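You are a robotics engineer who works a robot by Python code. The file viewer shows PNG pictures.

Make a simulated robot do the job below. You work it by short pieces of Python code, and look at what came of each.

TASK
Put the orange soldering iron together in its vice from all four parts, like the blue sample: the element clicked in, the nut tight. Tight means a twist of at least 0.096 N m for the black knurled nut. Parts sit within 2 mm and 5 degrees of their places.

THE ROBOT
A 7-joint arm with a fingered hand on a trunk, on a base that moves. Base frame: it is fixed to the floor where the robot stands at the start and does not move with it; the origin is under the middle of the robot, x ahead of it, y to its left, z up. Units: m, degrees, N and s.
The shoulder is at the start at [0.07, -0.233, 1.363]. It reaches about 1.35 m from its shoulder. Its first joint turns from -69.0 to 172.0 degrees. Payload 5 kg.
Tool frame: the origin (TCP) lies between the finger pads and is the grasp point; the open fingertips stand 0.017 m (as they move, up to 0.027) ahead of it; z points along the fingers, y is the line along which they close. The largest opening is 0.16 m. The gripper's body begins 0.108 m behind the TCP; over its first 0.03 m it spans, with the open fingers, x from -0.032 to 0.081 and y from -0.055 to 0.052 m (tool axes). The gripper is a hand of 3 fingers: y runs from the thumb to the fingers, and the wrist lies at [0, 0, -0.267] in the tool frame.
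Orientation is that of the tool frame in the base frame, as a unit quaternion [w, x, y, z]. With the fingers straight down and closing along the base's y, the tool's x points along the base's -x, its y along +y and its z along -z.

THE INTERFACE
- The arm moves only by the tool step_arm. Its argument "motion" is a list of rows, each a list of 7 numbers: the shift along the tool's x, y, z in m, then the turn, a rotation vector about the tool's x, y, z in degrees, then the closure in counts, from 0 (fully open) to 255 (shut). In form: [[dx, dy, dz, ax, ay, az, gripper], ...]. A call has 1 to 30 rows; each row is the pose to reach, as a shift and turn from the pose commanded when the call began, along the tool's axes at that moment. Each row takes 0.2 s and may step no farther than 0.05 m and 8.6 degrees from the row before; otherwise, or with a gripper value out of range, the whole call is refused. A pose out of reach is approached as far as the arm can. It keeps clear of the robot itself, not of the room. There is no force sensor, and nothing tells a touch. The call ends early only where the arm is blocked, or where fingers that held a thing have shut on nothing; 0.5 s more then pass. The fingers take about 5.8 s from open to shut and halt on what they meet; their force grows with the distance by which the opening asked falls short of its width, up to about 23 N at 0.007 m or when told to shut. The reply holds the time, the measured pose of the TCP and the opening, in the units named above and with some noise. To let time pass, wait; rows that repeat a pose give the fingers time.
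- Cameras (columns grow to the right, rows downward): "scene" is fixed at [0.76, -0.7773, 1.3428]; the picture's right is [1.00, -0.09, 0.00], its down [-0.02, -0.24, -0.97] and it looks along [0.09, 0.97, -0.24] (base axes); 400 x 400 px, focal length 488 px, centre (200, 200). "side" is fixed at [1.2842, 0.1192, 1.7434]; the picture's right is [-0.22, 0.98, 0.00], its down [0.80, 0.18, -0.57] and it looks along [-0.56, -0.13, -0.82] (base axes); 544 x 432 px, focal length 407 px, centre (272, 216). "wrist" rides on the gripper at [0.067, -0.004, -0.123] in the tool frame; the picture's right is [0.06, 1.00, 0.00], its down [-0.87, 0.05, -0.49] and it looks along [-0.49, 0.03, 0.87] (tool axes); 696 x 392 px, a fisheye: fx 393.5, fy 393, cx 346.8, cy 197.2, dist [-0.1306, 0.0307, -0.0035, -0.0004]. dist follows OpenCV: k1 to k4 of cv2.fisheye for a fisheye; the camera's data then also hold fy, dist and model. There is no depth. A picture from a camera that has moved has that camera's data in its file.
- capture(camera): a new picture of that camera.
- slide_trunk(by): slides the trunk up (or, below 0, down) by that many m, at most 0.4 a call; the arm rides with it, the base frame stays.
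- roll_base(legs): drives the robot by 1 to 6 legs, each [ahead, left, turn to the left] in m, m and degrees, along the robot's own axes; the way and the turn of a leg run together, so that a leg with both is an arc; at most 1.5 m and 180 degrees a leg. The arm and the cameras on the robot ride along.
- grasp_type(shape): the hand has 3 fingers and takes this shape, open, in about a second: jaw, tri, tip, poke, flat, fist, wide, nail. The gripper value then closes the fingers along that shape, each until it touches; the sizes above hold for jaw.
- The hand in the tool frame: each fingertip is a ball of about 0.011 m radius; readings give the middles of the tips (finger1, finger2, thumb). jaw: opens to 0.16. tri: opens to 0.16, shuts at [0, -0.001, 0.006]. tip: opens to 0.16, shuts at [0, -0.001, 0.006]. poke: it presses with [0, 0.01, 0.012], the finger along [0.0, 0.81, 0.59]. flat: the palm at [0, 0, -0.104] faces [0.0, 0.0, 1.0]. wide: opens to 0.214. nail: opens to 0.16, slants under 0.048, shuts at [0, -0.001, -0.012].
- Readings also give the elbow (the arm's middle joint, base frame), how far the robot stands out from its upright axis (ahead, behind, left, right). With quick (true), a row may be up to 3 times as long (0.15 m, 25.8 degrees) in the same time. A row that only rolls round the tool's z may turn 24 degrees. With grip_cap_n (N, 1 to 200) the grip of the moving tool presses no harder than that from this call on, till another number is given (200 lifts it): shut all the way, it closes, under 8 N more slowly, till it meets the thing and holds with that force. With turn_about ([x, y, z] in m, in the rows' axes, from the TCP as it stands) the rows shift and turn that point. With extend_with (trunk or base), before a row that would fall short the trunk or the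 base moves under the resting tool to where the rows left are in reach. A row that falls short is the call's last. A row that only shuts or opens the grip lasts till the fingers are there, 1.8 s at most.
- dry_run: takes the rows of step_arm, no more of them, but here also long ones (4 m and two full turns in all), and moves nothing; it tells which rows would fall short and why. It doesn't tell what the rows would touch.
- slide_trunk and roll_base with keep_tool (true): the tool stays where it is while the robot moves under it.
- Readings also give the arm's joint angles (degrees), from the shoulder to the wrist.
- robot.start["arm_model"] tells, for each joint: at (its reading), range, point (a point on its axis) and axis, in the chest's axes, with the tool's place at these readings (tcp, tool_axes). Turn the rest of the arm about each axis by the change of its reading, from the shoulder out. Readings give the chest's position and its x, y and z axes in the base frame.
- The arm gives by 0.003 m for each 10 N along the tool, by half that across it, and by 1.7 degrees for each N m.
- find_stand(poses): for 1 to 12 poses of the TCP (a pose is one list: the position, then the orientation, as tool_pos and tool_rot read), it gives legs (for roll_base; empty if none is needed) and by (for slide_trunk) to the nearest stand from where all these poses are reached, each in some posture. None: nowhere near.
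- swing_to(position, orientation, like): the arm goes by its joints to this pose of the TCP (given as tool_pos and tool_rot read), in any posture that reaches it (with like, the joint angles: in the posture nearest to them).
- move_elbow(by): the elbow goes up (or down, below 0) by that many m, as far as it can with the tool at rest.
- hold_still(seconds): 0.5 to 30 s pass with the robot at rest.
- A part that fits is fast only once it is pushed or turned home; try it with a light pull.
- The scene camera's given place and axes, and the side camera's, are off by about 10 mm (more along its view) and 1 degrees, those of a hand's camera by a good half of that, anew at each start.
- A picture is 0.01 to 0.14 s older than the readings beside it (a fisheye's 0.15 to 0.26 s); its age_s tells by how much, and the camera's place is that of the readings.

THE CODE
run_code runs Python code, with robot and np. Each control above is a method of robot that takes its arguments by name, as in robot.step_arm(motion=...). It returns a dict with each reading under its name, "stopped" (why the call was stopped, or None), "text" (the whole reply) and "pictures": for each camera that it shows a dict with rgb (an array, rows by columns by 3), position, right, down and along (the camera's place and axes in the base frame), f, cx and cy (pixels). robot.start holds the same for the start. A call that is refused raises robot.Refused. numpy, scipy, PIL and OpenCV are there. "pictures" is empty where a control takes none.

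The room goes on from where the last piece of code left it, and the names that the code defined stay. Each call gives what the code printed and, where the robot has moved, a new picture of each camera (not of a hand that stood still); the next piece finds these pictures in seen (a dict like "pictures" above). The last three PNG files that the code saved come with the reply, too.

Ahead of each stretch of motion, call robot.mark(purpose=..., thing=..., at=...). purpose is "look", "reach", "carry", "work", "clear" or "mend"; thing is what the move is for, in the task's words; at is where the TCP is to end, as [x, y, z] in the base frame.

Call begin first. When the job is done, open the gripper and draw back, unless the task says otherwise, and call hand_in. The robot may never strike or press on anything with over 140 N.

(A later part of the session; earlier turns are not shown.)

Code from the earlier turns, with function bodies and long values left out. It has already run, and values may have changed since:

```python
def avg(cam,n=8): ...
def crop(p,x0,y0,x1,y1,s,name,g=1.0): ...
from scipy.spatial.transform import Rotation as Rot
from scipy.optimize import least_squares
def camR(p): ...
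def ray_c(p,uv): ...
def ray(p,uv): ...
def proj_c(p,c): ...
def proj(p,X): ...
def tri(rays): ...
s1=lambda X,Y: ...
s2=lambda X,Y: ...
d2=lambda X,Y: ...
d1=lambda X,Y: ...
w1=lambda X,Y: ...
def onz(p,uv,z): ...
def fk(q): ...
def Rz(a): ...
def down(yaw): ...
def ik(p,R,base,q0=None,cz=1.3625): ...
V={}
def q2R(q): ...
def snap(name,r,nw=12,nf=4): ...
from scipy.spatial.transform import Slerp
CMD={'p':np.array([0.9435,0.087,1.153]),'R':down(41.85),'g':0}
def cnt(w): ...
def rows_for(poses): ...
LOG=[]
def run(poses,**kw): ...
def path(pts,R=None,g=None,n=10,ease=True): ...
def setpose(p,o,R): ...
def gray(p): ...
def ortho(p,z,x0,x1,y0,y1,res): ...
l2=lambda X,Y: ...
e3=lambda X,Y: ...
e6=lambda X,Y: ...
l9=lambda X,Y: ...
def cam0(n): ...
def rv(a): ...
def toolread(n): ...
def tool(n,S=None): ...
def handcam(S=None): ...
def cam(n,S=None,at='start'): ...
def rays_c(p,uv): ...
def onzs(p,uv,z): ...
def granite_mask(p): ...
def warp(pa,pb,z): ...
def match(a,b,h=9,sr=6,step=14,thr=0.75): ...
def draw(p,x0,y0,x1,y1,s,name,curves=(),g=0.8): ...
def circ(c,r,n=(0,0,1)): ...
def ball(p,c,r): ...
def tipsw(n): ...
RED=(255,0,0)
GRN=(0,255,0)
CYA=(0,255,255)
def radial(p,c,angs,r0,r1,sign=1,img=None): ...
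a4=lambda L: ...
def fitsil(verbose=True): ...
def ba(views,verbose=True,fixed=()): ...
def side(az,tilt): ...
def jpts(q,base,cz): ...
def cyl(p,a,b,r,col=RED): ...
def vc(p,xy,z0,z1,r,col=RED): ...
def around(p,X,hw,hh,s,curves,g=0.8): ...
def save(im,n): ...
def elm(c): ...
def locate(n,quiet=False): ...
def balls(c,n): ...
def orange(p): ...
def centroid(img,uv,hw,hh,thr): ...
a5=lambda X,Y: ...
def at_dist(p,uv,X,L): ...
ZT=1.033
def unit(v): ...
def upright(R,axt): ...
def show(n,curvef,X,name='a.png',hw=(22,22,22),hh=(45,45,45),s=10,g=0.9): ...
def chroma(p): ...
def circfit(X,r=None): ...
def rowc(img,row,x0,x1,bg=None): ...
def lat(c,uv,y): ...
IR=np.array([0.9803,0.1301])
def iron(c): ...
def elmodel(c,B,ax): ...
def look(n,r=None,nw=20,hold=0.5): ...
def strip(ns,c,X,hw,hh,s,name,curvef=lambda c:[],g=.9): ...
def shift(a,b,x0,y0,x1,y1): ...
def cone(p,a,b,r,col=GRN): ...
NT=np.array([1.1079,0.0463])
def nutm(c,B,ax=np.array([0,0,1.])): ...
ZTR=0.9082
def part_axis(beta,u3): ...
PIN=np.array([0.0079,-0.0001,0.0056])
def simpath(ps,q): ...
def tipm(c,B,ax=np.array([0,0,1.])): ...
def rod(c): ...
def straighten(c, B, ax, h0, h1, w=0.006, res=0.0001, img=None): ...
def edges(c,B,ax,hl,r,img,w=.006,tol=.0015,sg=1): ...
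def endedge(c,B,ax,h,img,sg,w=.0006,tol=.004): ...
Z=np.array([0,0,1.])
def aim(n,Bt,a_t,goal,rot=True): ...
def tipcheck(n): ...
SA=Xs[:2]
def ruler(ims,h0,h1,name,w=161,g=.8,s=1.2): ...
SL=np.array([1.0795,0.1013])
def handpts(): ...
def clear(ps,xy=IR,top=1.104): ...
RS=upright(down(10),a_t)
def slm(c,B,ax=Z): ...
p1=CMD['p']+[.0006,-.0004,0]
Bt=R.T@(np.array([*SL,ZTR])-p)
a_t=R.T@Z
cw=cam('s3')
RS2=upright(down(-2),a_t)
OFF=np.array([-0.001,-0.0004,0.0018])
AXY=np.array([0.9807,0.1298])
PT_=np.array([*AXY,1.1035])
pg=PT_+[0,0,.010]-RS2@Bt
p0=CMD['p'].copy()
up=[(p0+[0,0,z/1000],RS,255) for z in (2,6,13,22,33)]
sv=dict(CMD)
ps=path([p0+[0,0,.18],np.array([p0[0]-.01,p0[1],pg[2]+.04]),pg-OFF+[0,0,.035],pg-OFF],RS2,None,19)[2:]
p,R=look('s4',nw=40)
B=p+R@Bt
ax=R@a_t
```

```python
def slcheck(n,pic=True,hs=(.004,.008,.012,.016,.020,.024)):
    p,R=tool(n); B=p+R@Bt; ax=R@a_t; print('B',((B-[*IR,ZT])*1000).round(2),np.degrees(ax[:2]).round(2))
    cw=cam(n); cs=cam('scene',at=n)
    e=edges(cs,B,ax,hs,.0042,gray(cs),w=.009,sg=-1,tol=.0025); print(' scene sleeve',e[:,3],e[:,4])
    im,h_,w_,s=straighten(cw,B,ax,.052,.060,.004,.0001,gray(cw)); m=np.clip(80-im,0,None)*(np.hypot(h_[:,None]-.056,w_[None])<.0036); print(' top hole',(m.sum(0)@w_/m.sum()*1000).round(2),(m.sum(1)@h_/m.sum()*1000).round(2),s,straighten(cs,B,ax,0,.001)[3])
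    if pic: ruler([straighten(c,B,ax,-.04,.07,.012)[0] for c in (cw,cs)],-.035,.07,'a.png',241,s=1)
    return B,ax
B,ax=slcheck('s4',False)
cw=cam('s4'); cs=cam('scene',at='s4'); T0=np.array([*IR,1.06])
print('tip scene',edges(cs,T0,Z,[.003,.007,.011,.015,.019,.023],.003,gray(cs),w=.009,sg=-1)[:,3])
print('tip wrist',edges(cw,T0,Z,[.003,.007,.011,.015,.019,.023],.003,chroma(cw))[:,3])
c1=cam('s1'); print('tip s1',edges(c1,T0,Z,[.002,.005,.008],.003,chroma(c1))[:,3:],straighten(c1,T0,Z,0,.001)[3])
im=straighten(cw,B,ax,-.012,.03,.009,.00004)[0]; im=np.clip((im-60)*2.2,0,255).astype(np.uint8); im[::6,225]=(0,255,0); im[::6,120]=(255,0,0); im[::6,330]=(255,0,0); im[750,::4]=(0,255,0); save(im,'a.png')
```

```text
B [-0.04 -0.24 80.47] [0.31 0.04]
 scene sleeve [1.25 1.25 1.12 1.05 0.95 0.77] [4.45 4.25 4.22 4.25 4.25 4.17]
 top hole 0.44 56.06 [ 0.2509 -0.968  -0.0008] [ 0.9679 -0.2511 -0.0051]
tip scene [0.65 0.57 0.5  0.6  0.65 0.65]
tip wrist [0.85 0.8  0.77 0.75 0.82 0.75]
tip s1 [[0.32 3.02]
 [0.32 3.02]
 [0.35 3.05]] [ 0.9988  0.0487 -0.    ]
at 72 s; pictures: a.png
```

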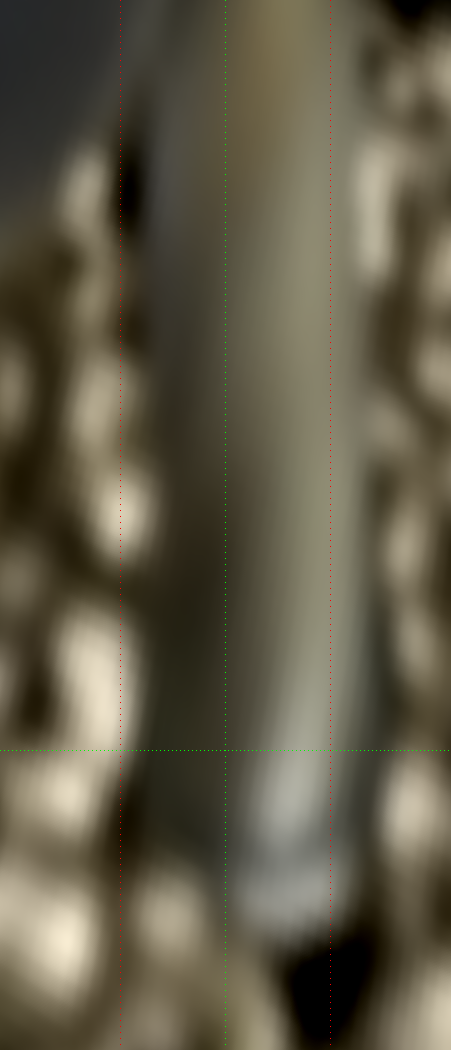

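```python
p,R=tool('s4'); Bt=R.T@(B+np.array([.93,-1.38,0])/1000-p); a_t=R.T@unit(ax+[-.0208,.0155,0])
AXY=np.array([0.9805,0.1296])
pc,Rc=aim('s4',Bt,a_t,[*AXY,1.089])
robot.mark(purpose='carry',thing='sleeve',at=pc.tolist())
n=8; sl=Slerp([0,1],Rot.from_matrix([CMD['R'],Rc])); p0=CMD['p'].copy()
ps=[]
for i in range(1,n+1):
    u=min(1,i/3); s=.5-.5*np.cos(np.pi*i/n); ps.append((np.r_[p0[:2]+(pc-p0)[:2]*u,p0[2]+(pc-p0)[2]*s],sl(u).as_matrix(),255))
r=run(ps)
look('s5',nw=30); B,ax=slcheck('s5')
cs=cam('scene',at='s5'); cw=cam('s5')
print('tip scene',edges(cs,T0,Z,[.003,.007,.011,.015,.019,.023],.003,gray(cs),w=.009,sg=-1)[:,3])
print('tip wrist',edges(cw,T0,Z,[.003,.007,.011,.015,.019],.003,chroma(cw))[:,3])
```

```text
t 74.2 stopped None cmd [0.9883 0.1291 1.1341] meas [0.9873, 0.1282, 1.1356] d(mm) [-1.  -0.9  1.5] drot [-0.04  0.13  0.04] w 0.0 
 tips [[0.015, 0.0109, 0.0065], [-0.0147, 0.0074, 0.0051], [0.0001, -0.0118, 0.006]] 
 q [-36.6, 142.2, 55.1, 128.3, -63.7, 10.1, 129.4] [-0.623, 0.317]
held 74.7 [0.9873, 0.1281, 1.1359] [[0.015, 0.0109, 0.0065], [-0.0147, 0.0074, 0.0051], [0.0001, -0.0118, 0.006]] 0.0
s5 N 776 res 0.059 corr [-0.12  0.43  0.78  0.01 -0.12 -0.03] 
 true [0.98697, 0.12872, 1.13648] true-cmd [-1.37 -0.38  2.37] [ 0.07 -0.03  0.13]
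B [ 0.29 -0.51 56.6 ] [-0.34 -0.1 ]
 scene sleeve [0.2  0.17 0.2  0.12 0.27 0.15] [4.35 4.27 4.2  4.17 4.27 4.3 ]
 top hole 0.0 56.4 [ 0.265  -0.9643 -0.0002] [ 0.9685 -0.249   0.0053]
tip scene [0.65 0.57 0.5  0.57 0.67 0.62]
tip wrist [0.65 0.7  0.77 0.97 0.82]
at 75 s; pictures: scene, wrist, side, a.png
```

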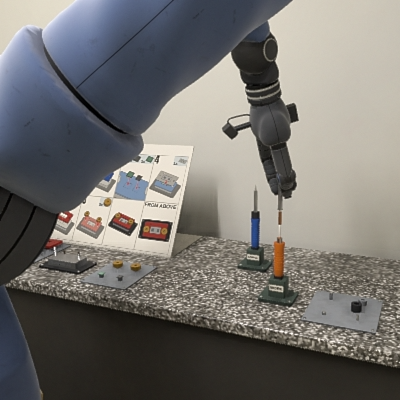

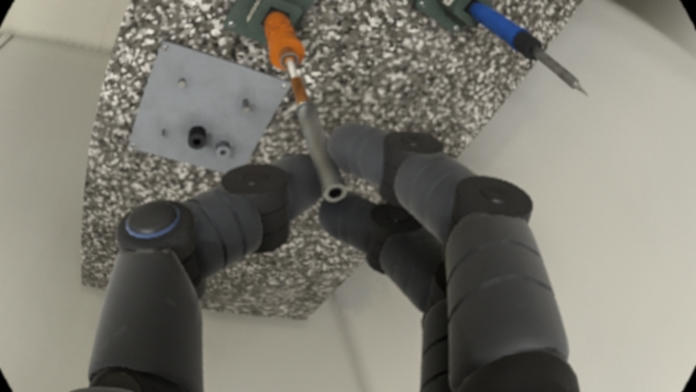

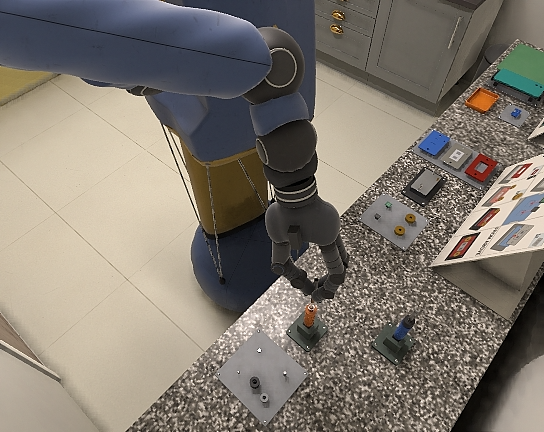

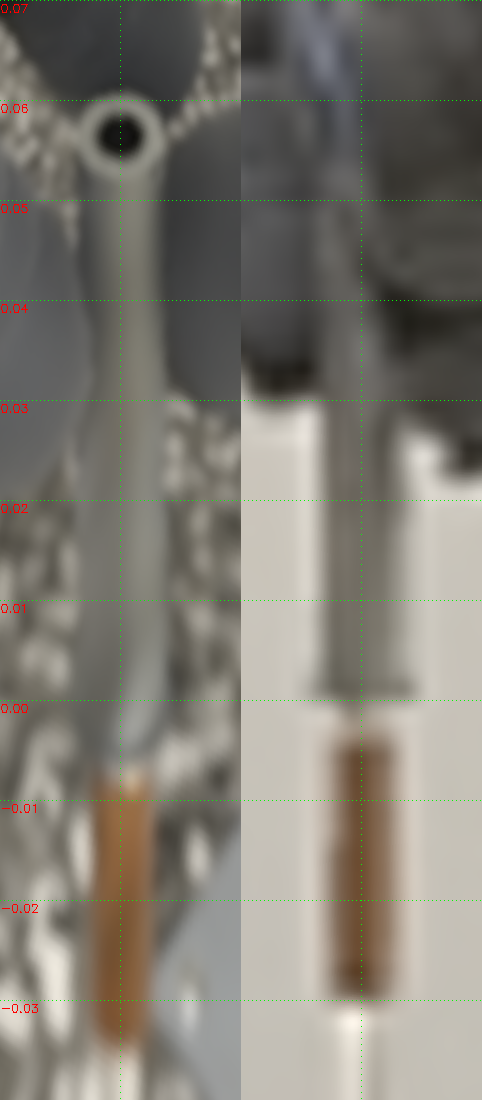

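```python
robot.mark(purpose='carry',thing='sleeve',at=[0.987,0.129,1.080])
r=run(path([CMD['p']+[0,0,-.011]],n=7,ease=False))
look('s6',nw=20); B,ax=slcheck('s6')
```

```text
t 76.3 stopped None cmd [0.9883 0.1291 1.1231] meas [0.9879, 0.1304, 1.1248] d(mm) [-0.4  1.3  1.7] drot [0.06 0.11 0.17] w 0.0 
 tips [[0.015, 0.0109, 0.0065], [-0.0147, 0.0074, 0.0051], [0.0001, -0.0118, 0.006]] 
 q [-37.9, 142.0, 55.2, 128.7, -63.7, 8.8, 129.7] [-0.623, 0.317]
held 76.8 [0.9878, 0.1304, 1.1251] [[0.015, 0.0109, 0.0065], [-0.0147, 0.0074, 0.0051], [0.0001, -0.0118, 0.006]] 0.0
s6 N 796 res 0.059 corr [-0.57 -0.45  0.15  0.01 -0.14 -0.05] 
 true [0.9873, 0.1292, 1.12535] true-cmd [-1.05  0.1   2.23] [ 0.07 -0.04  0.13]
B [ 0.62 -0.02 45.46] [-0.35 -0.1 ]
 scene sleeve [0.1  0.07 0.12 0.1  0.05 0.15] [4.25 4.22 4.22 4.2  4.15 4.3 ]
 top hole 0.0 56.38 [ 0.265  -0.9643 -0.0001] [ 0.9685 -0.2491  0.0055]
at 77 s; pictures: scene, wrist, side, a.png
```

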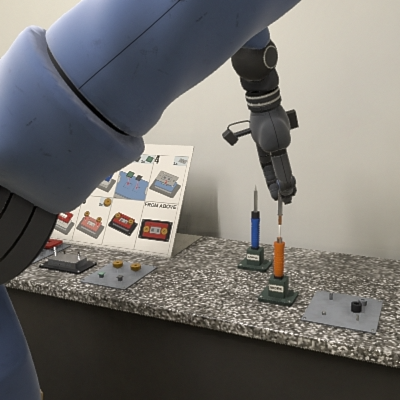

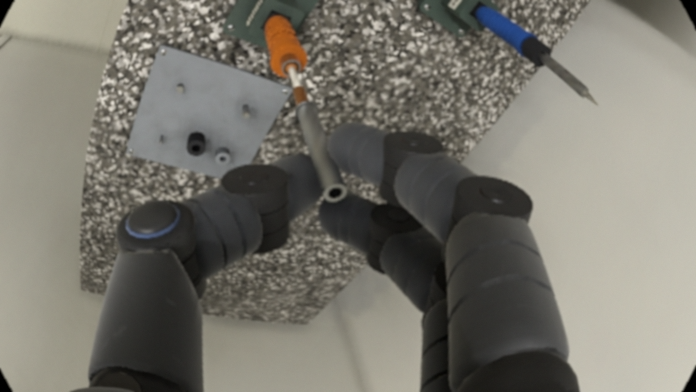

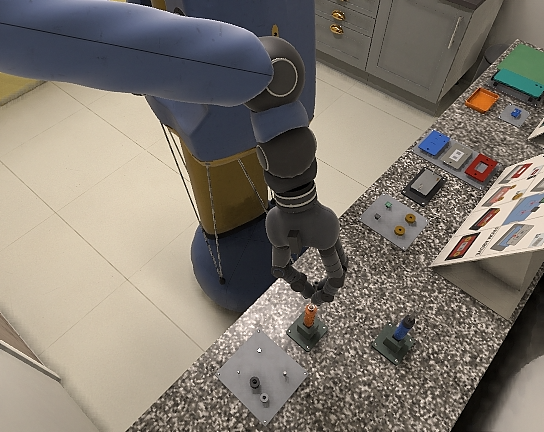

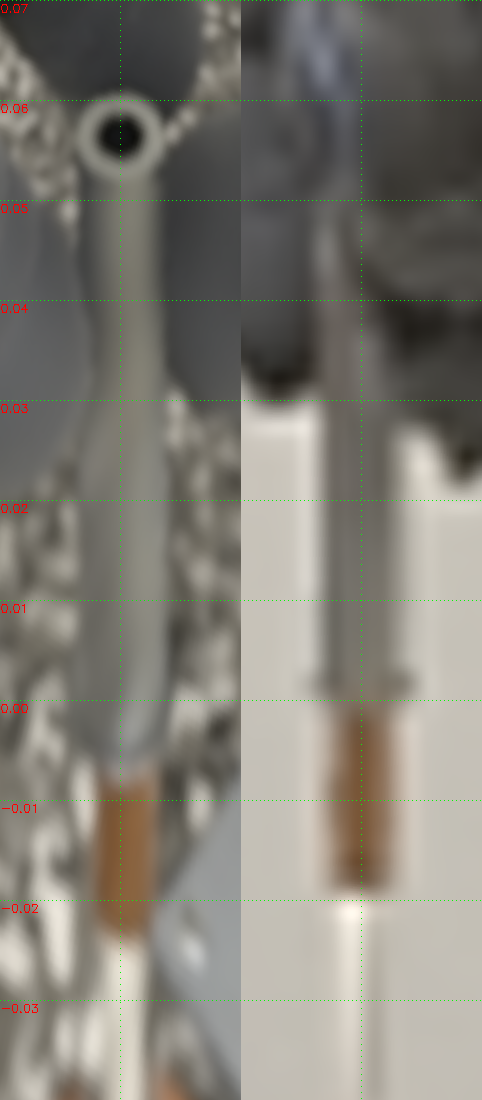

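```python
pc,Rc=aim('s6',Bt,a_t,[0.98045,0.1299,ZT+.0003])
r=run(path([pc],Rc,n=12))
look('s7',nw=20); B,ax=slcheck('s7')
ruler([straighten(c,[*IR,1.06],Z,-.05,.06,.014)[0] for c in (cam('s7'),cam('scene',at='s7'))],1.015,1.12,'a.png',281,s=1)
```

```text
t 79.5 stopped None cmd [0.9882 0.129  1.0779] meas [0.9868, 0.1294, 1.0799] d(mm) [-1.4  0.4  2. ] drot [ 0.16 -0.13  0.19] w 0.0 
 tips [[0.0148, 0.0107, 0.0073], [-0.0147, 0.0074, 0.0051], [0.0001, -0.0118, 0.006]] 
 q [-41.6, 142.2, 54.0, 130.1, -62.2, 3.9, 130.8] [-0.623, 0.317]
held 80.0 [0.9868, 0.1294, 1.08] [[0.0148, 0.0107, 0.0073], [-0.0147, 0.0074, 0.0051], [0.0001, -0.0118, 0.006]] 0.0
s7 N 779 res 0.062 corr [-0.15 -0.23  0.31 -0.1  -0.05 -0.06] 
 true [0.98682, 0.12934, 1.07937] true-cmd [-1.35  0.33  1.45] [ 0.1  -0.27  0.1 ]
B [ 0.05  0.05 -0.51] [-0.23 -0.03]
 scene sleeve [0.45 0.42 0.42 0.4  0.3  0.17] [4.4  4.42 4.42 4.4  4.4  4.42]
 top hole -0.8 56.73 [ 0.2645 -0.9644  0.0006] [ 0.9686 -0.2488  0.0038]
at 80 s; pictures: scene, wrist, side, a.png
```

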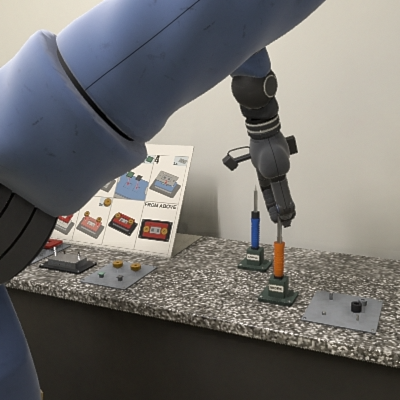

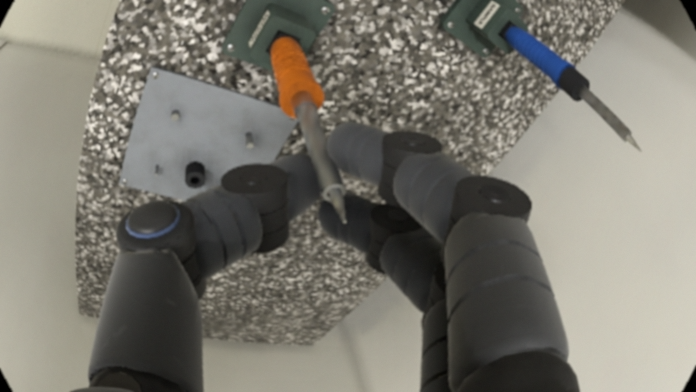

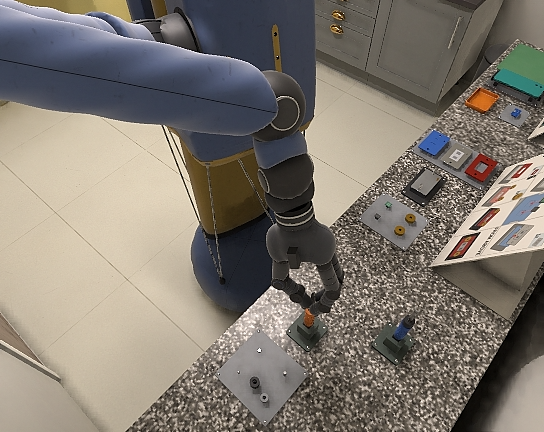

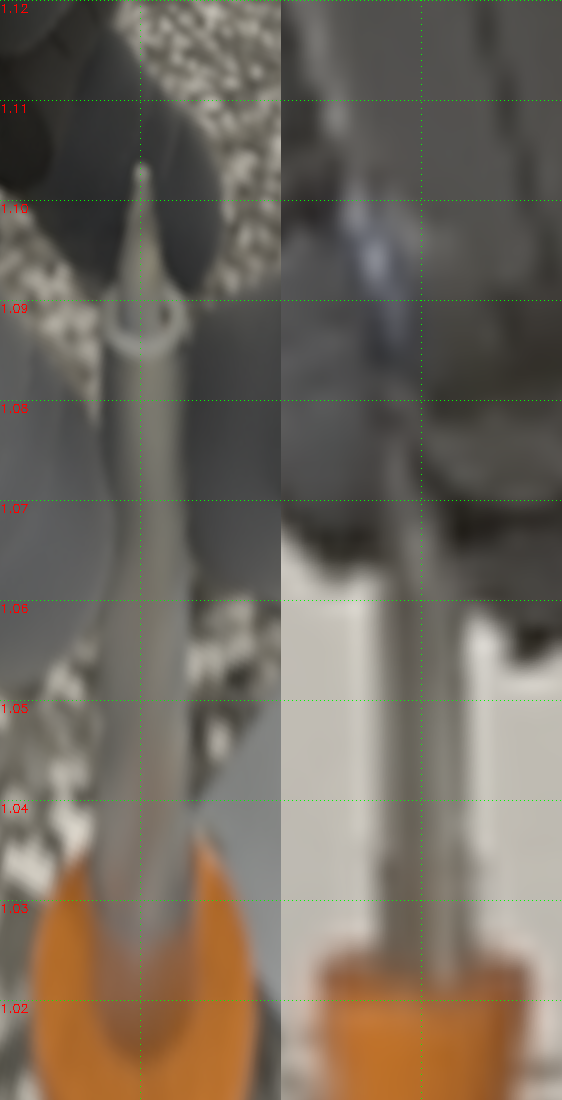

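```python
rs=[]
for n in ('el1','el2','el4','t1','s1','s2'):
    c=cam(n); u=proj(c,np.array([*NT,.9233])); rr=.0045*393/np.linalg.norm(c['position']-[*NT,.9233])
    pts=radial(c,u,range(0,360,12),rr*.45,rr*1.4); rs.append((c,pts))
def f(x): return np.concatenate([(np.linalg.norm(onzs(c,pts,x[2])[:,:2]-x[:2],axis=1)-x[3])*1000 for c,pts in rs])
s=least_squares(f,[*NT,.9233,.0045],loss='soft_l1',f_scale=.1,x_scale=.001); print(s.x.round(5).tolist(),np.median(np.abs(s.fun)))
NT=s.x[:2]; NZ=s.x[2]
for n in ('t1','s1','s2'): c=cam(n); print(n,edges(c,[*NT,ZTR],Z,[.004,.008,.012],.0093,gray(c),w=.013,sg=-1)[:,3:].ravel(),endedge(c,[*NT,ZTR],Z,-.012,gray(c),-1,tol=.006),unit([*NT,ZTR]-c['position']))
ims=[]
for n in ('el12','el1'):
    c=cam('scene',at=n); p,R=tool(n); ty=V[n]['r']['fingertips'][2][1]; fy=V[n]['r']['fingertips'][0][1]
    cv=[(np.array([[-.007,ty-.003,z],[.007,ty-.003,z]])@R.T+p,col) for z,col in ((.017,GRN),(.020,RED))]+[(np.array([[.009,fy+.003,z],[.021,fy+.003,z]])@R.T+p,col) for z,col in ((.017,GRN),(.020,RED))]
    ims.append(around(c,p+R@[0,0,.008],20,16,16,cv,.7))
save(np.hstack(ims),'a.png')
```

```text
[1.10827, 0.04661, 0.9234, 0.00446] 0.05625418959905601
t1 [0.1  9.65 0.07 9.72 0.1  9.75] -11.0 [ 0.6226  0.2464 -0.7428]
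s1 [0.12 9.67 0.05 9.75 0.05 9.7 ] -15.55 [ 0.546  -0.0294 -0.8373]
s2 [0.37 9.37 0.27 9.62 0.1  9.7 ] -12.05 [ 0.634  -0.0401 -0.7723]
at 80 s; pictures: a.png
```

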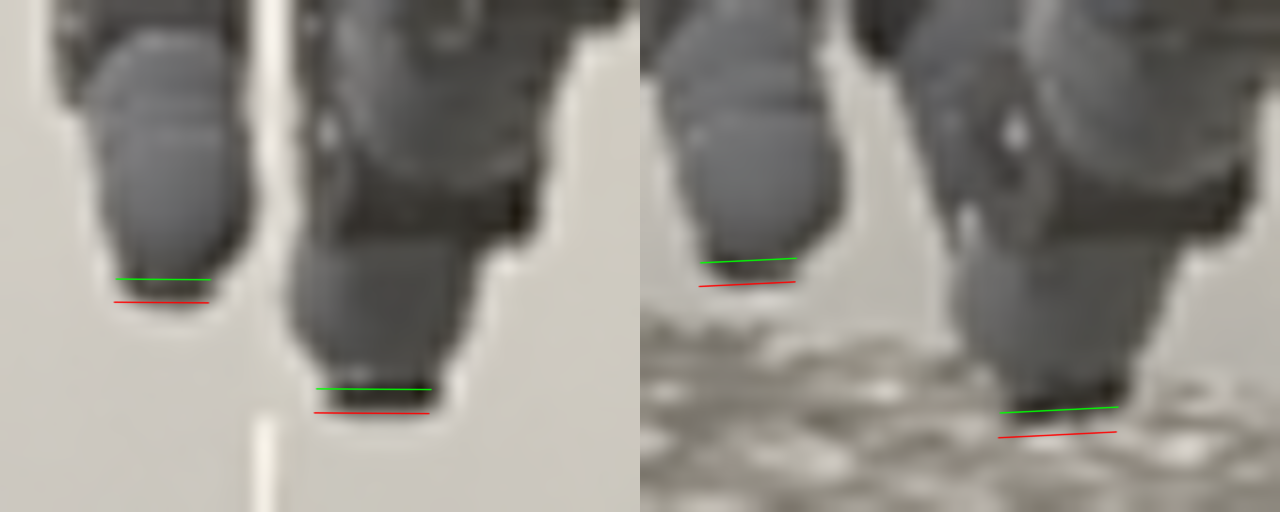

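```python
R0=CMD['R']; p0=CMD['p'].copy()
robot.mark(purpose='clear',thing='sleeve',at=(p0+[0,0,.06]).tolist())
r=run([(p0,R0,cnt(.023))]+[(p0+[0,0,z/1000],R0,cnt(.023)) for z in (4,15,30,46,58)])
NC=np.array([0,0.0035,0.0]); RN=down(60); OFF=np.array([-0.0017,0.0,0.001])
pg=np.array([*NT,0.9283])-RN@NC
robot.mark(purpose='reach',thing='nut',at=pg.tolist())
ps=path([CMD['p']+[.03,-.02,.025],pg+[0.0,0,.23],pg-OFF+[0,0,.020]],RN,None,16)
print([float(clear([q])) for q in ps],simpath(ps[::3]+ps[-1:],LOG[-1][1]['joint angles']))
r=run(ps); print(np.array(r['elbow'])@[.868,-.497,0])
p,R=look('n1',nw=30)
def nutm(c,T,ax=Z): T=np.array(T); return cyl(c,T-ax*.015,T,.0097)+[(circ(T,.0045,ax),GRN)]
print('nut in tool',R.T@(np.array([*NT,NZ])-p))
cw=cam('n1'); draw(cw,230,70,450,260,5,'a.png',nutm(cw,[*NT,NZ]),.7)
ruler([straighten(c,[*xy,1.06],Z,-.05,.06,.014)[0] for c,xy in ((cam('scene',at='n1'),IR),(cam('scene',at='n1'),SA),(cam('side',at='n1'),IR))],1.015,1.12,'b.png',281,s=.8)
```

```text
t 82.5 stopped None cmd [0.9882 0.129  1.1359] meas [0.9858, 0.1306, 1.1371] d(mm) [-2.4  1.6  1.2] drot [ 0.16 -0.13  0.19] w 0.0228 
 tips [[0.0154, 0.0225, 0.0062], [-0.0147, 0.0208, 0.0053], [-0.0005, -0.0236, 0.0051]] 
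 q [-37.1, 142.0, 55.8, 128.1, -64.2, 10.2, 129.3] [-0.623, 0.317]
[0.03, 0.032, 0.038, 0.035, 0.032, 0.034, 0.043, 0.056, 0.065, 0.066, 0.073, 0.084, 0.091, 0.094, 0.093, 0.092] (array([-50., 139.,  38., 111., -59.,  20.,  44.]), np.float64(1.092))
t 86.2 stopped None cmd [1.113  0.0449 0.9473] meas [1.1128, 0.0462, 0.9485] d(mm) [-0.2  1.3  1.2] drot [-0.13  0.45 -0.16] w 0.0228 
 tips [[0.0154, 0.0225, 0.0062], [-0.0147, 0.0208, 0.0053], [-0.0005, -0.0236, 0.0051]] 
 q [-49.1, 139.0, 38.9, 111.8, -59.5, 19.9, 44.5] [-0.623, 0.317]
1.0931319000000002
held 86.7 [1.113, 0.0452, 0.948] [[0.0154, 0.0225, 0.0062], [-0.0147, 0.0208, 0.0053], [-0.0005, -0.0236, 0.0051]] 0.0228
n1 N 829 res 0.071 corr [-1.27 -0.62  0.16  0.07 -0.1   0.02] 
 true [1.11196, 0.04444, 0.94851] true-cmd [-1.04 -0.42  1.21] [-0.02  0.25 -0.2 ]
nut in tool [-0.0001  0.0042  0.0251]
at 87 s; pictures: scene, wrist, side, a.png, b.png
```

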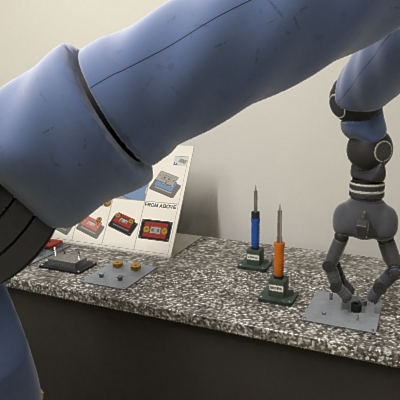

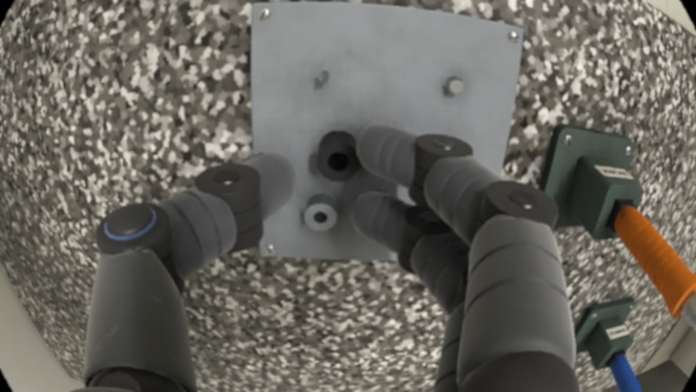

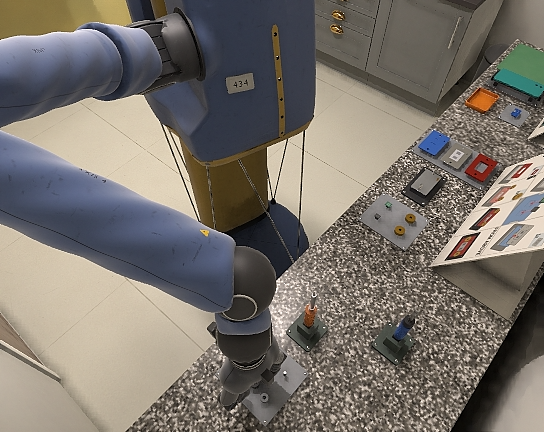

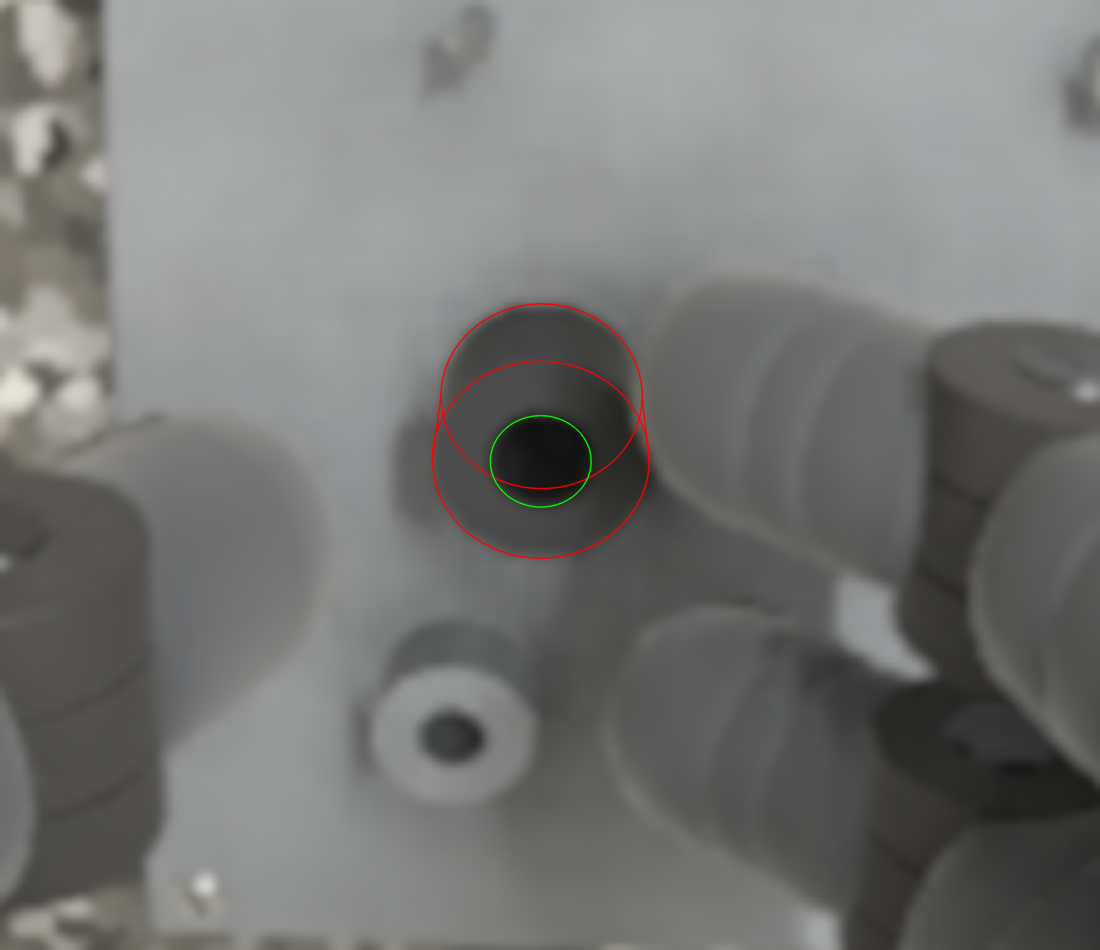

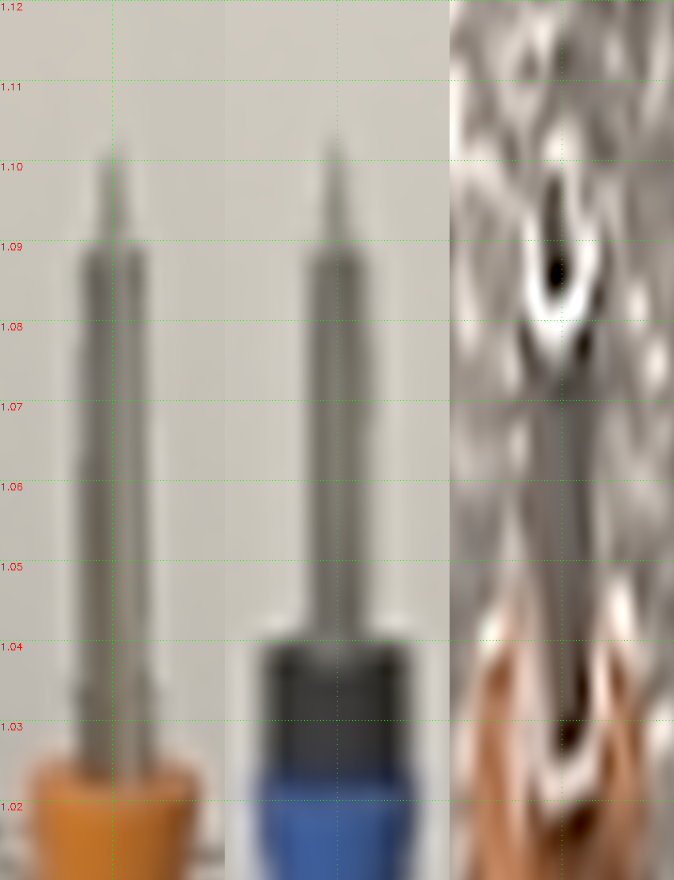

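```python
pc=CMD['p']+(np.array([*NT,0.9280])-R@NC-p)
r=run(path([pc],RN,cnt(.019),6))
p,R=look('n2',nw=20)
print('nut in tool',R.T@(np.array([*NT,NZ])-p))
cs=cam('scene',at='n2'); save(around(cs,[*NT,NZ],30,20,18,[],.7),'a.png')
```

```text
t 88.3 stopped None cmd [1.1123 0.0453 0.9268] meas [1.111, 0.0462, 0.9269] d(mm) [-1.3  0.9  0.1] drot [-0.07  0.36 -0.25] w 0.0181 
 tips [[0.0149, 0.0203, 0.0051], [-0.0152, 0.0194, 0.0064], [0.0003, -0.0206, 0.0048]] 
 q [-50.6, 139.1, 38.5, 112.0, -58.3, 18.4, 45.0] [-0.623, 0.317]
held 88.8 [1.1111, 0.0463, 0.927] [[0.0151, 0.0201, 0.0072], [-0.0153, 0.0193, 0.007], [-0.0002, -0.0215, 0.0046]] 0.018
n2 N 662 res 0.069 corr [-0.32 -0.92  0.17  0.07 -0.12  0.  ] 
 true [1.11094, 0.045, 0.92837] true-cmd [-1.4  -0.27  1.59] [-0.02  0.23 -0.22]
nut in tool [-0.0001  0.0031  0.005 ]
at 89 s; pictures: scene, wrist, side, a.png
```

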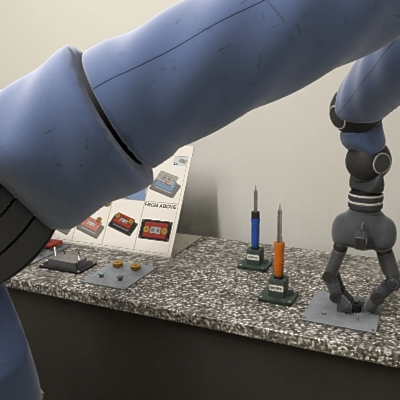

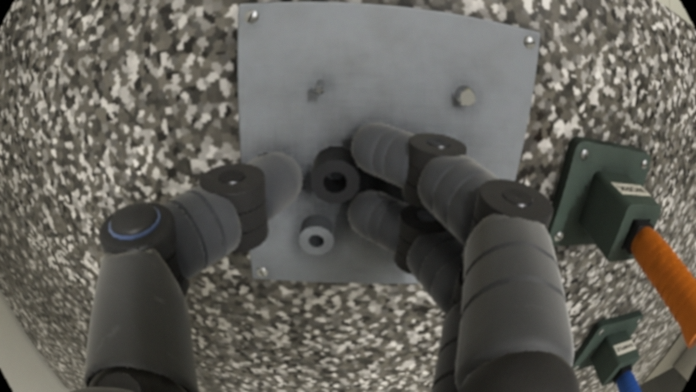

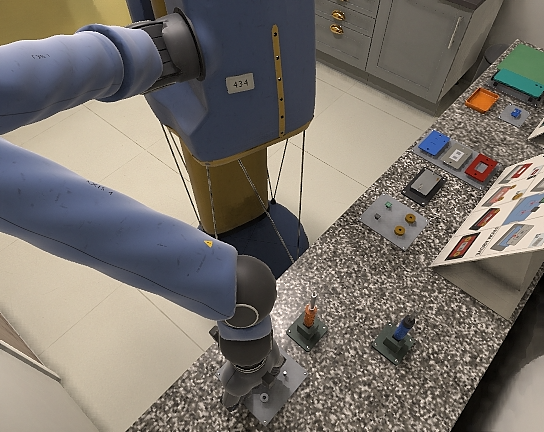

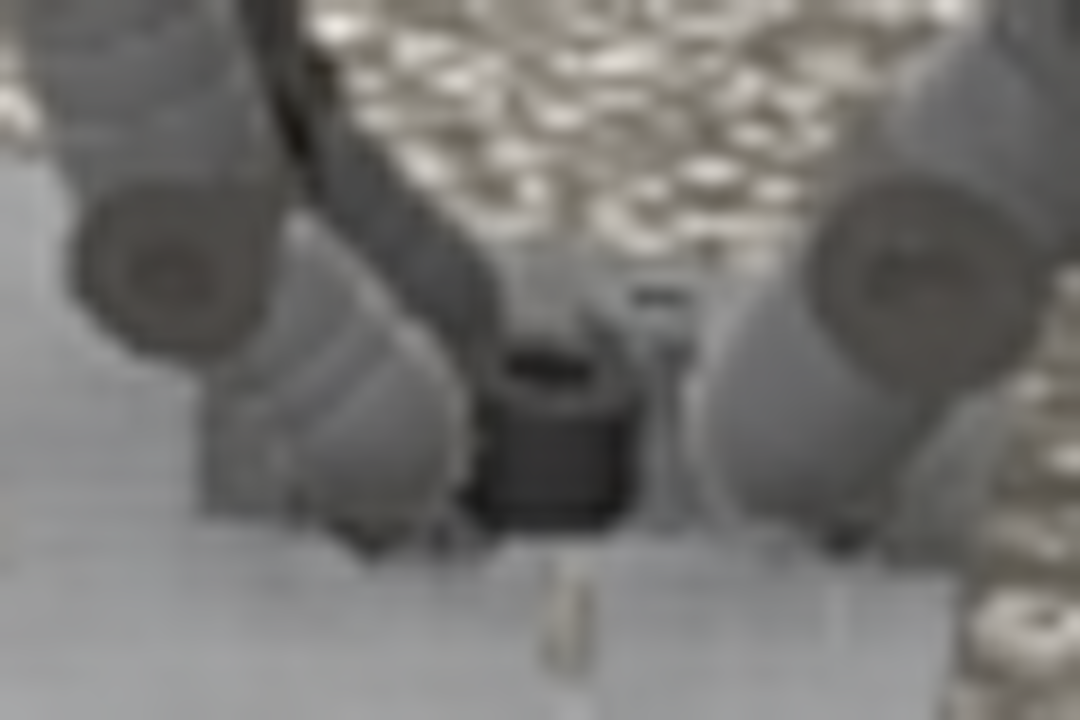

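```python
p1=CMD['p']+[0,0,-.0008]
r=run([(p1,RN,CMD['g']),(p1,RN,255)],grip_cap_n=5)
p,R=look('n3',nw=30)
Tt=R.T@(np.array([*NT,NZ])-p); print('nut in tool',Tt)
cw=cam('n3'); a=draw(cw,290,130,390,225,6,None,nutm(cw,[*NT,NZ]),.55)
if r['width']>.006:
    robot.mark(purpose='carry',thing='nut',at=[1.111,0.045,0.958])
    r=run([(p1+[0,0,z/1000],RN,255) for z in (2,6,12,19,26,30)])
    p,R=look('n4',nw=30)
    cw=cam('n4'); b=draw(cw,290,130,390,225,6,None,nutm(cw,p+R@Tt),.55)
    cs=cam('scene',at='n4'); save(around(cs,p+R@Tt,30,20,18,nutm(cs,p+R@Tt),.7),'b.png')
    save(np.hstack([a,b]),'a.png')
```

```text
t 90.0 stopped None cmd [1.1123 0.0453 0.926 ] meas [1.111, 0.046, 0.9271] d(mm) [-1.3  0.7  1.1] drot [-0.11  0.2  -0.25] w 0.005 
 tips [[0.0145, 0.0129, 0.0079], [-0.0143, 0.0122, 0.0071], [0.0, -0.0168, 0.0045]] 
 q [-50.6, 139.1, 38.5, 112.0, -58.3, 18.3, 45.0] [-0.623, 0.317]
held 90.5 [1.111, 0.046, 0.9271] [[0.0145, 0.0129, 0.0079], [-0.0142, 0.0119, 0.0057], [0.0, -0.0168, 0.0045]] 0.005
n3 N 646 res 0.067 corr [-0.67 -0.51  0.58  0.11 -0.09  0.02] 
 true [1.11089, 0.04471, 0.9284] true-cmd [-1.45 -0.56  2.42] [-0.02  0.13 -0.22]
nut in tool [-0.0003  0.0032  0.005 ]
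at 91 s; pictures: scene, wrist, side
```

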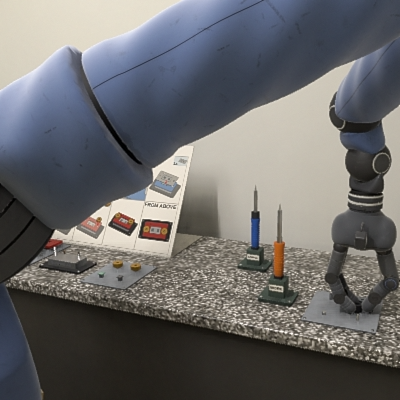

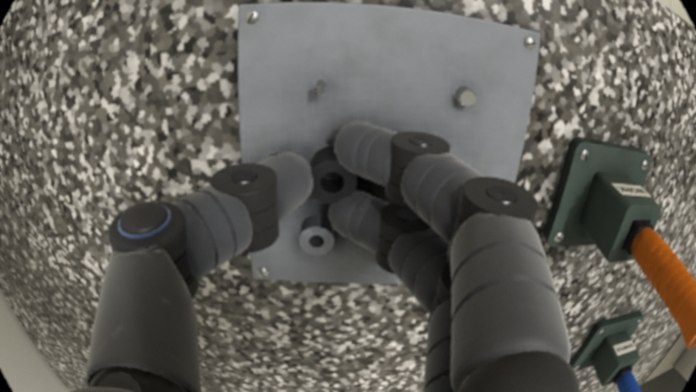

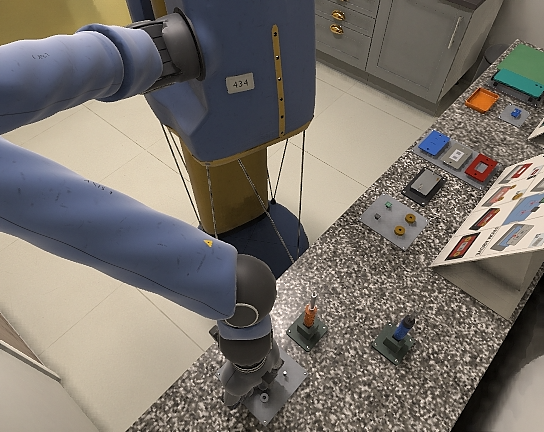

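```python
robot.mark(purpose='carry',thing='nut',at=[1.111,0.045,0.958])
r=run([(p1+[0,0,z/1000],RN,255) for z in (2,6,12,19,26,30)])
p,R=look('n4',nw=40)
cw=cam('n4'); b=draw(cw,290,130,390,225,6,None,nutm(cw,p+R@Tt),.55)
cs=cam('scene',at='n4'); save(around(cs,p+R@Tt,30,20,18,nutm(cs,p+R@Tt),.7),'b.png')
save(np.hstack([a,b]),'a.png')
```

```text
t 92.2 stopped None cmd [1.1123 0.0453 0.956 ] meas [1.1125, 0.0455, 0.9576] d(mm) [0.2 0.2 1.6] drot [-0.02  0.26 -0.1 ] w 0.0052 
 tips [[0.0145, 0.0129, 0.0079], [-0.0142, 0.0119, 0.0057], [0.0, -0.0168, 0.0045]] 
 q [-48.4, 138.9, 39.2, 111.9, -60.0, 20.6, 44.6] [-0.623, 0.317]
held 92.7 [1.1121, 0.0456, 0.9573] [[0.0145, 0.0129, 0.0079], [-0.0142, 0.0119, 0.0057], [0.0, -0.0168, 0.0045]] 0.0052
n4 N 869 res 0.068 corr [-0.72 -0.08 -0.74  0.11 -0.12 -0.05] 
 true [1.11103, 0.04545, 0.95697] true-cmd [-1.31  0.18  0.99] [-0.01  0.25 -0.2 ]
at 93 s; pictures: scene, wrist, side, b.png, a.png
```

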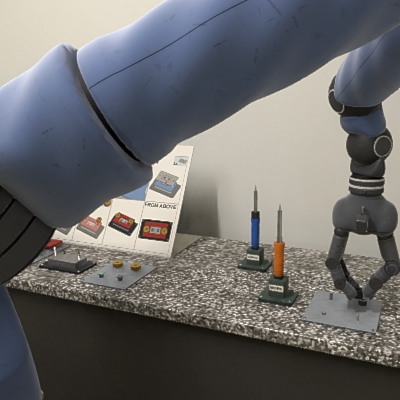

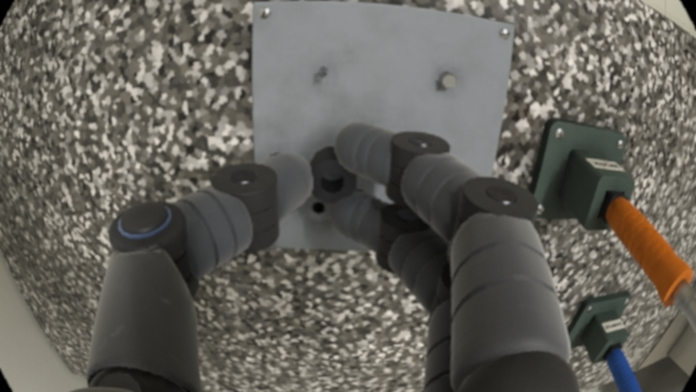

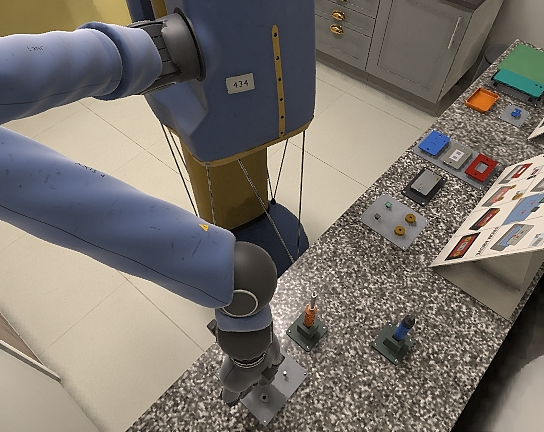

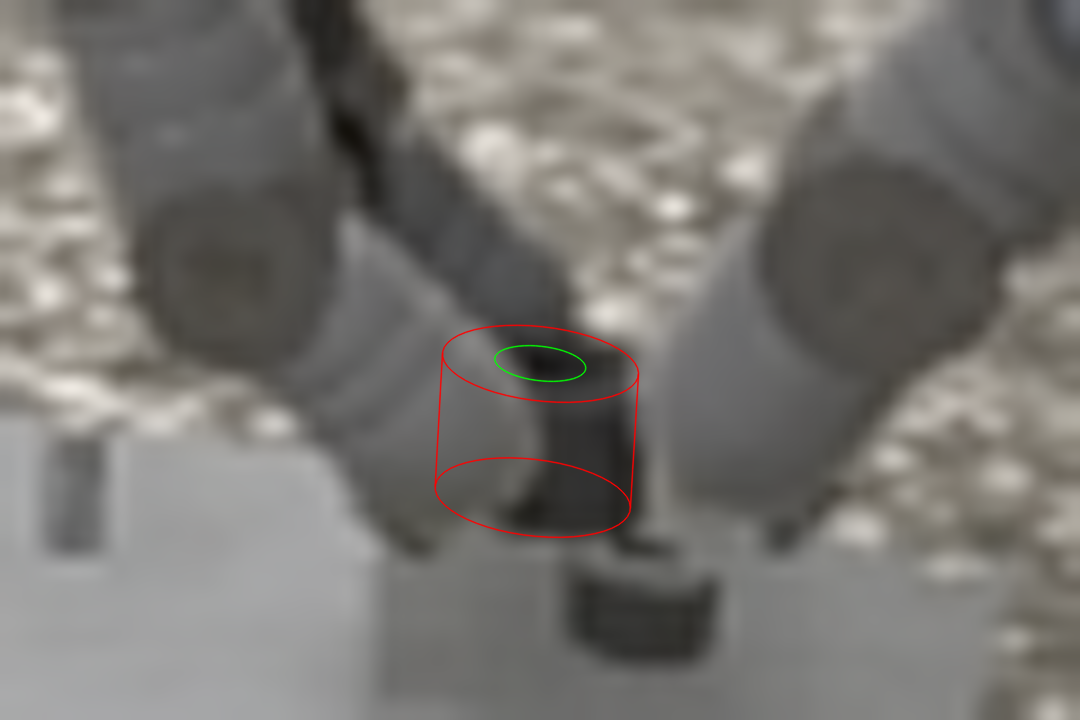

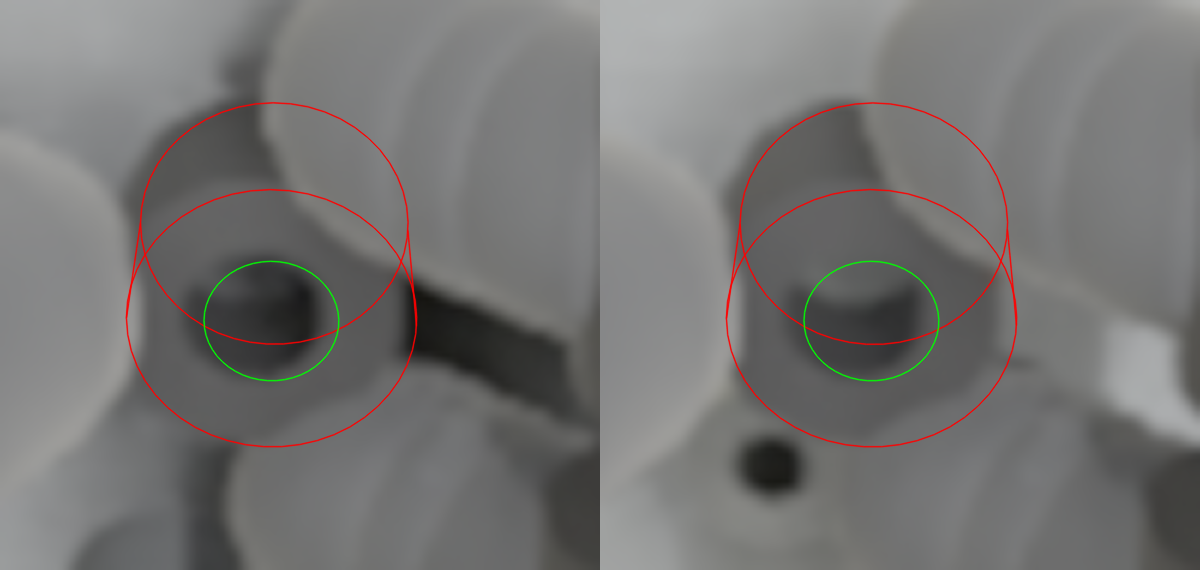

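```python
Tt=np.array([0.0001,0.0020,0.005])
def runyaw(poses,**kw):
    # poses: (TCP position, turn to the left about the tool's own axis from now, closure)
    p0,R0=CMD['p'],CMD['R']
    rows=[[*map(float,R0.T@(np.array(p)-p0)),0.,0.,-float(a),float(g)] for p,a,g in poses]
    r=robot.step_arm(motion=rows,**kw)
    CMD.update(p=np.array(poses[-1][0],float),R=R0@Rz(-poses[-1][1]),g=poses[-1][2]); report(r); return r
def report(r):
    LOG.append((dict(CMD),{k:v for k,v in r.items() if k!='pictures'}))
    print('t',r['time_s'],'stopped',r['stopped'],'cmd',CMD['p'],'d(mm)',((np.array(r['tool_pos'])-CMD['p'])*1000).round(1),'drot',Rot.from_matrix(q2R(r['tool_rot'])@CMD['R'].T).as_rotvec(degrees=True).round(2),'w',r['width'],'\n tips',r['fingertips'],'\n q',r['joint angles'],r.get("joints allow a turn about the tool's z of"))
OFF=np.array([-0.0008,0.0004,0.002]); AXY=np.array([0.9804,0.1299])
pg=np.array([*AXY,1.1035+.007+.015])-down(270)@Tt
robot.mark(purpose='carry',thing='nut',at=pg.tolist())
p0=CMD['p'].copy()
ps=path([p0+[0,0,.18],np.array([p0[0]-.02,p0[1]+.015,pg[2]+.05]),pg-OFF+[0,0,.04],pg-OFF],None,None,28)
st=np.r_[2,4,6,[8.4]*22,6,4,2]; an=np.cumsum(st)*210/st.sum()
print([float(clear([(q[0],down(60+a),0)])) for q,a in zip(ps,an)]); print([((q[0]-[0,0,.02]-PT_)*1000).round().tolist() for q in ps[12:]])
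r=runyaw([(q[0],a,255) for q,a in zip(ps,an)])
p,R=look('n5',nw=40); T=p+R@Tt; print((T-[*IR,1.0885])*1000)
def slv(c): return vc(c,AXY,ZT,1.0885,.0042,CYA)[1:]+cone(c,[*AXY,1.0885],[*AXY,1.1035],.002,CYA)
cw=cam('n5'); save(np.hstack([draw(cw,285,90,385,225,7,None,cv,.6) for cv in ([],nutm(cw,T)+slv(cw))]),'a.png')
cs=cam('scene',at='n5'); save(np.hstack([around(cs,T-[0,0,.02],20,26,17,cv,.7) for cv in ([],nutm(cs,T)+slv(cs))]),'b.png')
```

```text
[0.09, 0.087, 0.084, 0.082, 0.083, 0.086, 0.091, 0.097, 0.103, 0.104, 0.101, 0.099, 0.096, 0.084, 0.071, 0.06, 0.051, 0.044, 0.041, 0.04, 0.041, 0.041, 0.04, 0.04, 0.04, 0.039, 0.039, 0.038]
[[93.0, -59.0, 18.0], [83.0, -53.0, 26.0], [71.0, -45.0, 31.0], [59.0, -38.0, 34.0], [47.0, -30.0, 35.0], [36.0, -23.0, 34.0], [26.0, -17.0, 32.0], [17.0, -12.0, 28.0], [11.0, -8.0, 24.0], [6.0, -5.0, 20.0], [2.0, -3.0, 16.0], [0.0, -1.0, 12.0], [-1.0, -1.0, 9.0], [-1.0, -0.0, 7.0], [-1.0, -0.0, 6.0], [-1.0, -0.0, 5.0]]
t 98.7 stopped None cmd [0.9792 0.1294 1.1285] d(mm) [-1.7  0.8  2. ] drot [0.08 0.24 0.24] w 0.0044 
 tips [[0.0145, 0.0129, 0.0079], [-0.0152, 0.0119, 0.0073], [0.0, -0.0168, 0.0045]] 
 q [-41.5, 146.7, 55.4, 114.9, -69.0, 33.4, -152.6] [320.0, -20.0]
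held 99.2 [0.9773, 0.1302, 1.1303] [[0.0145, 0.0129, 0.0079], [-0.0152, 0.0119, 0.0073], [0.0, -0.0168, 0.0045]] 0.0044
n5 N 1261 res 0.058 corr [ 2.54  0.37 -0.22 -0.23  0.22 -0.17] 
 true [0.97967, 0.13039, 1.13022] true-cmd [0.47 0.99 1.72] [-0.19  0.43  0.06]
[ 1.3362  0.3729 36.704 ]
at 99 s; pictures: scene, wrist, side, a.png, b.png
```

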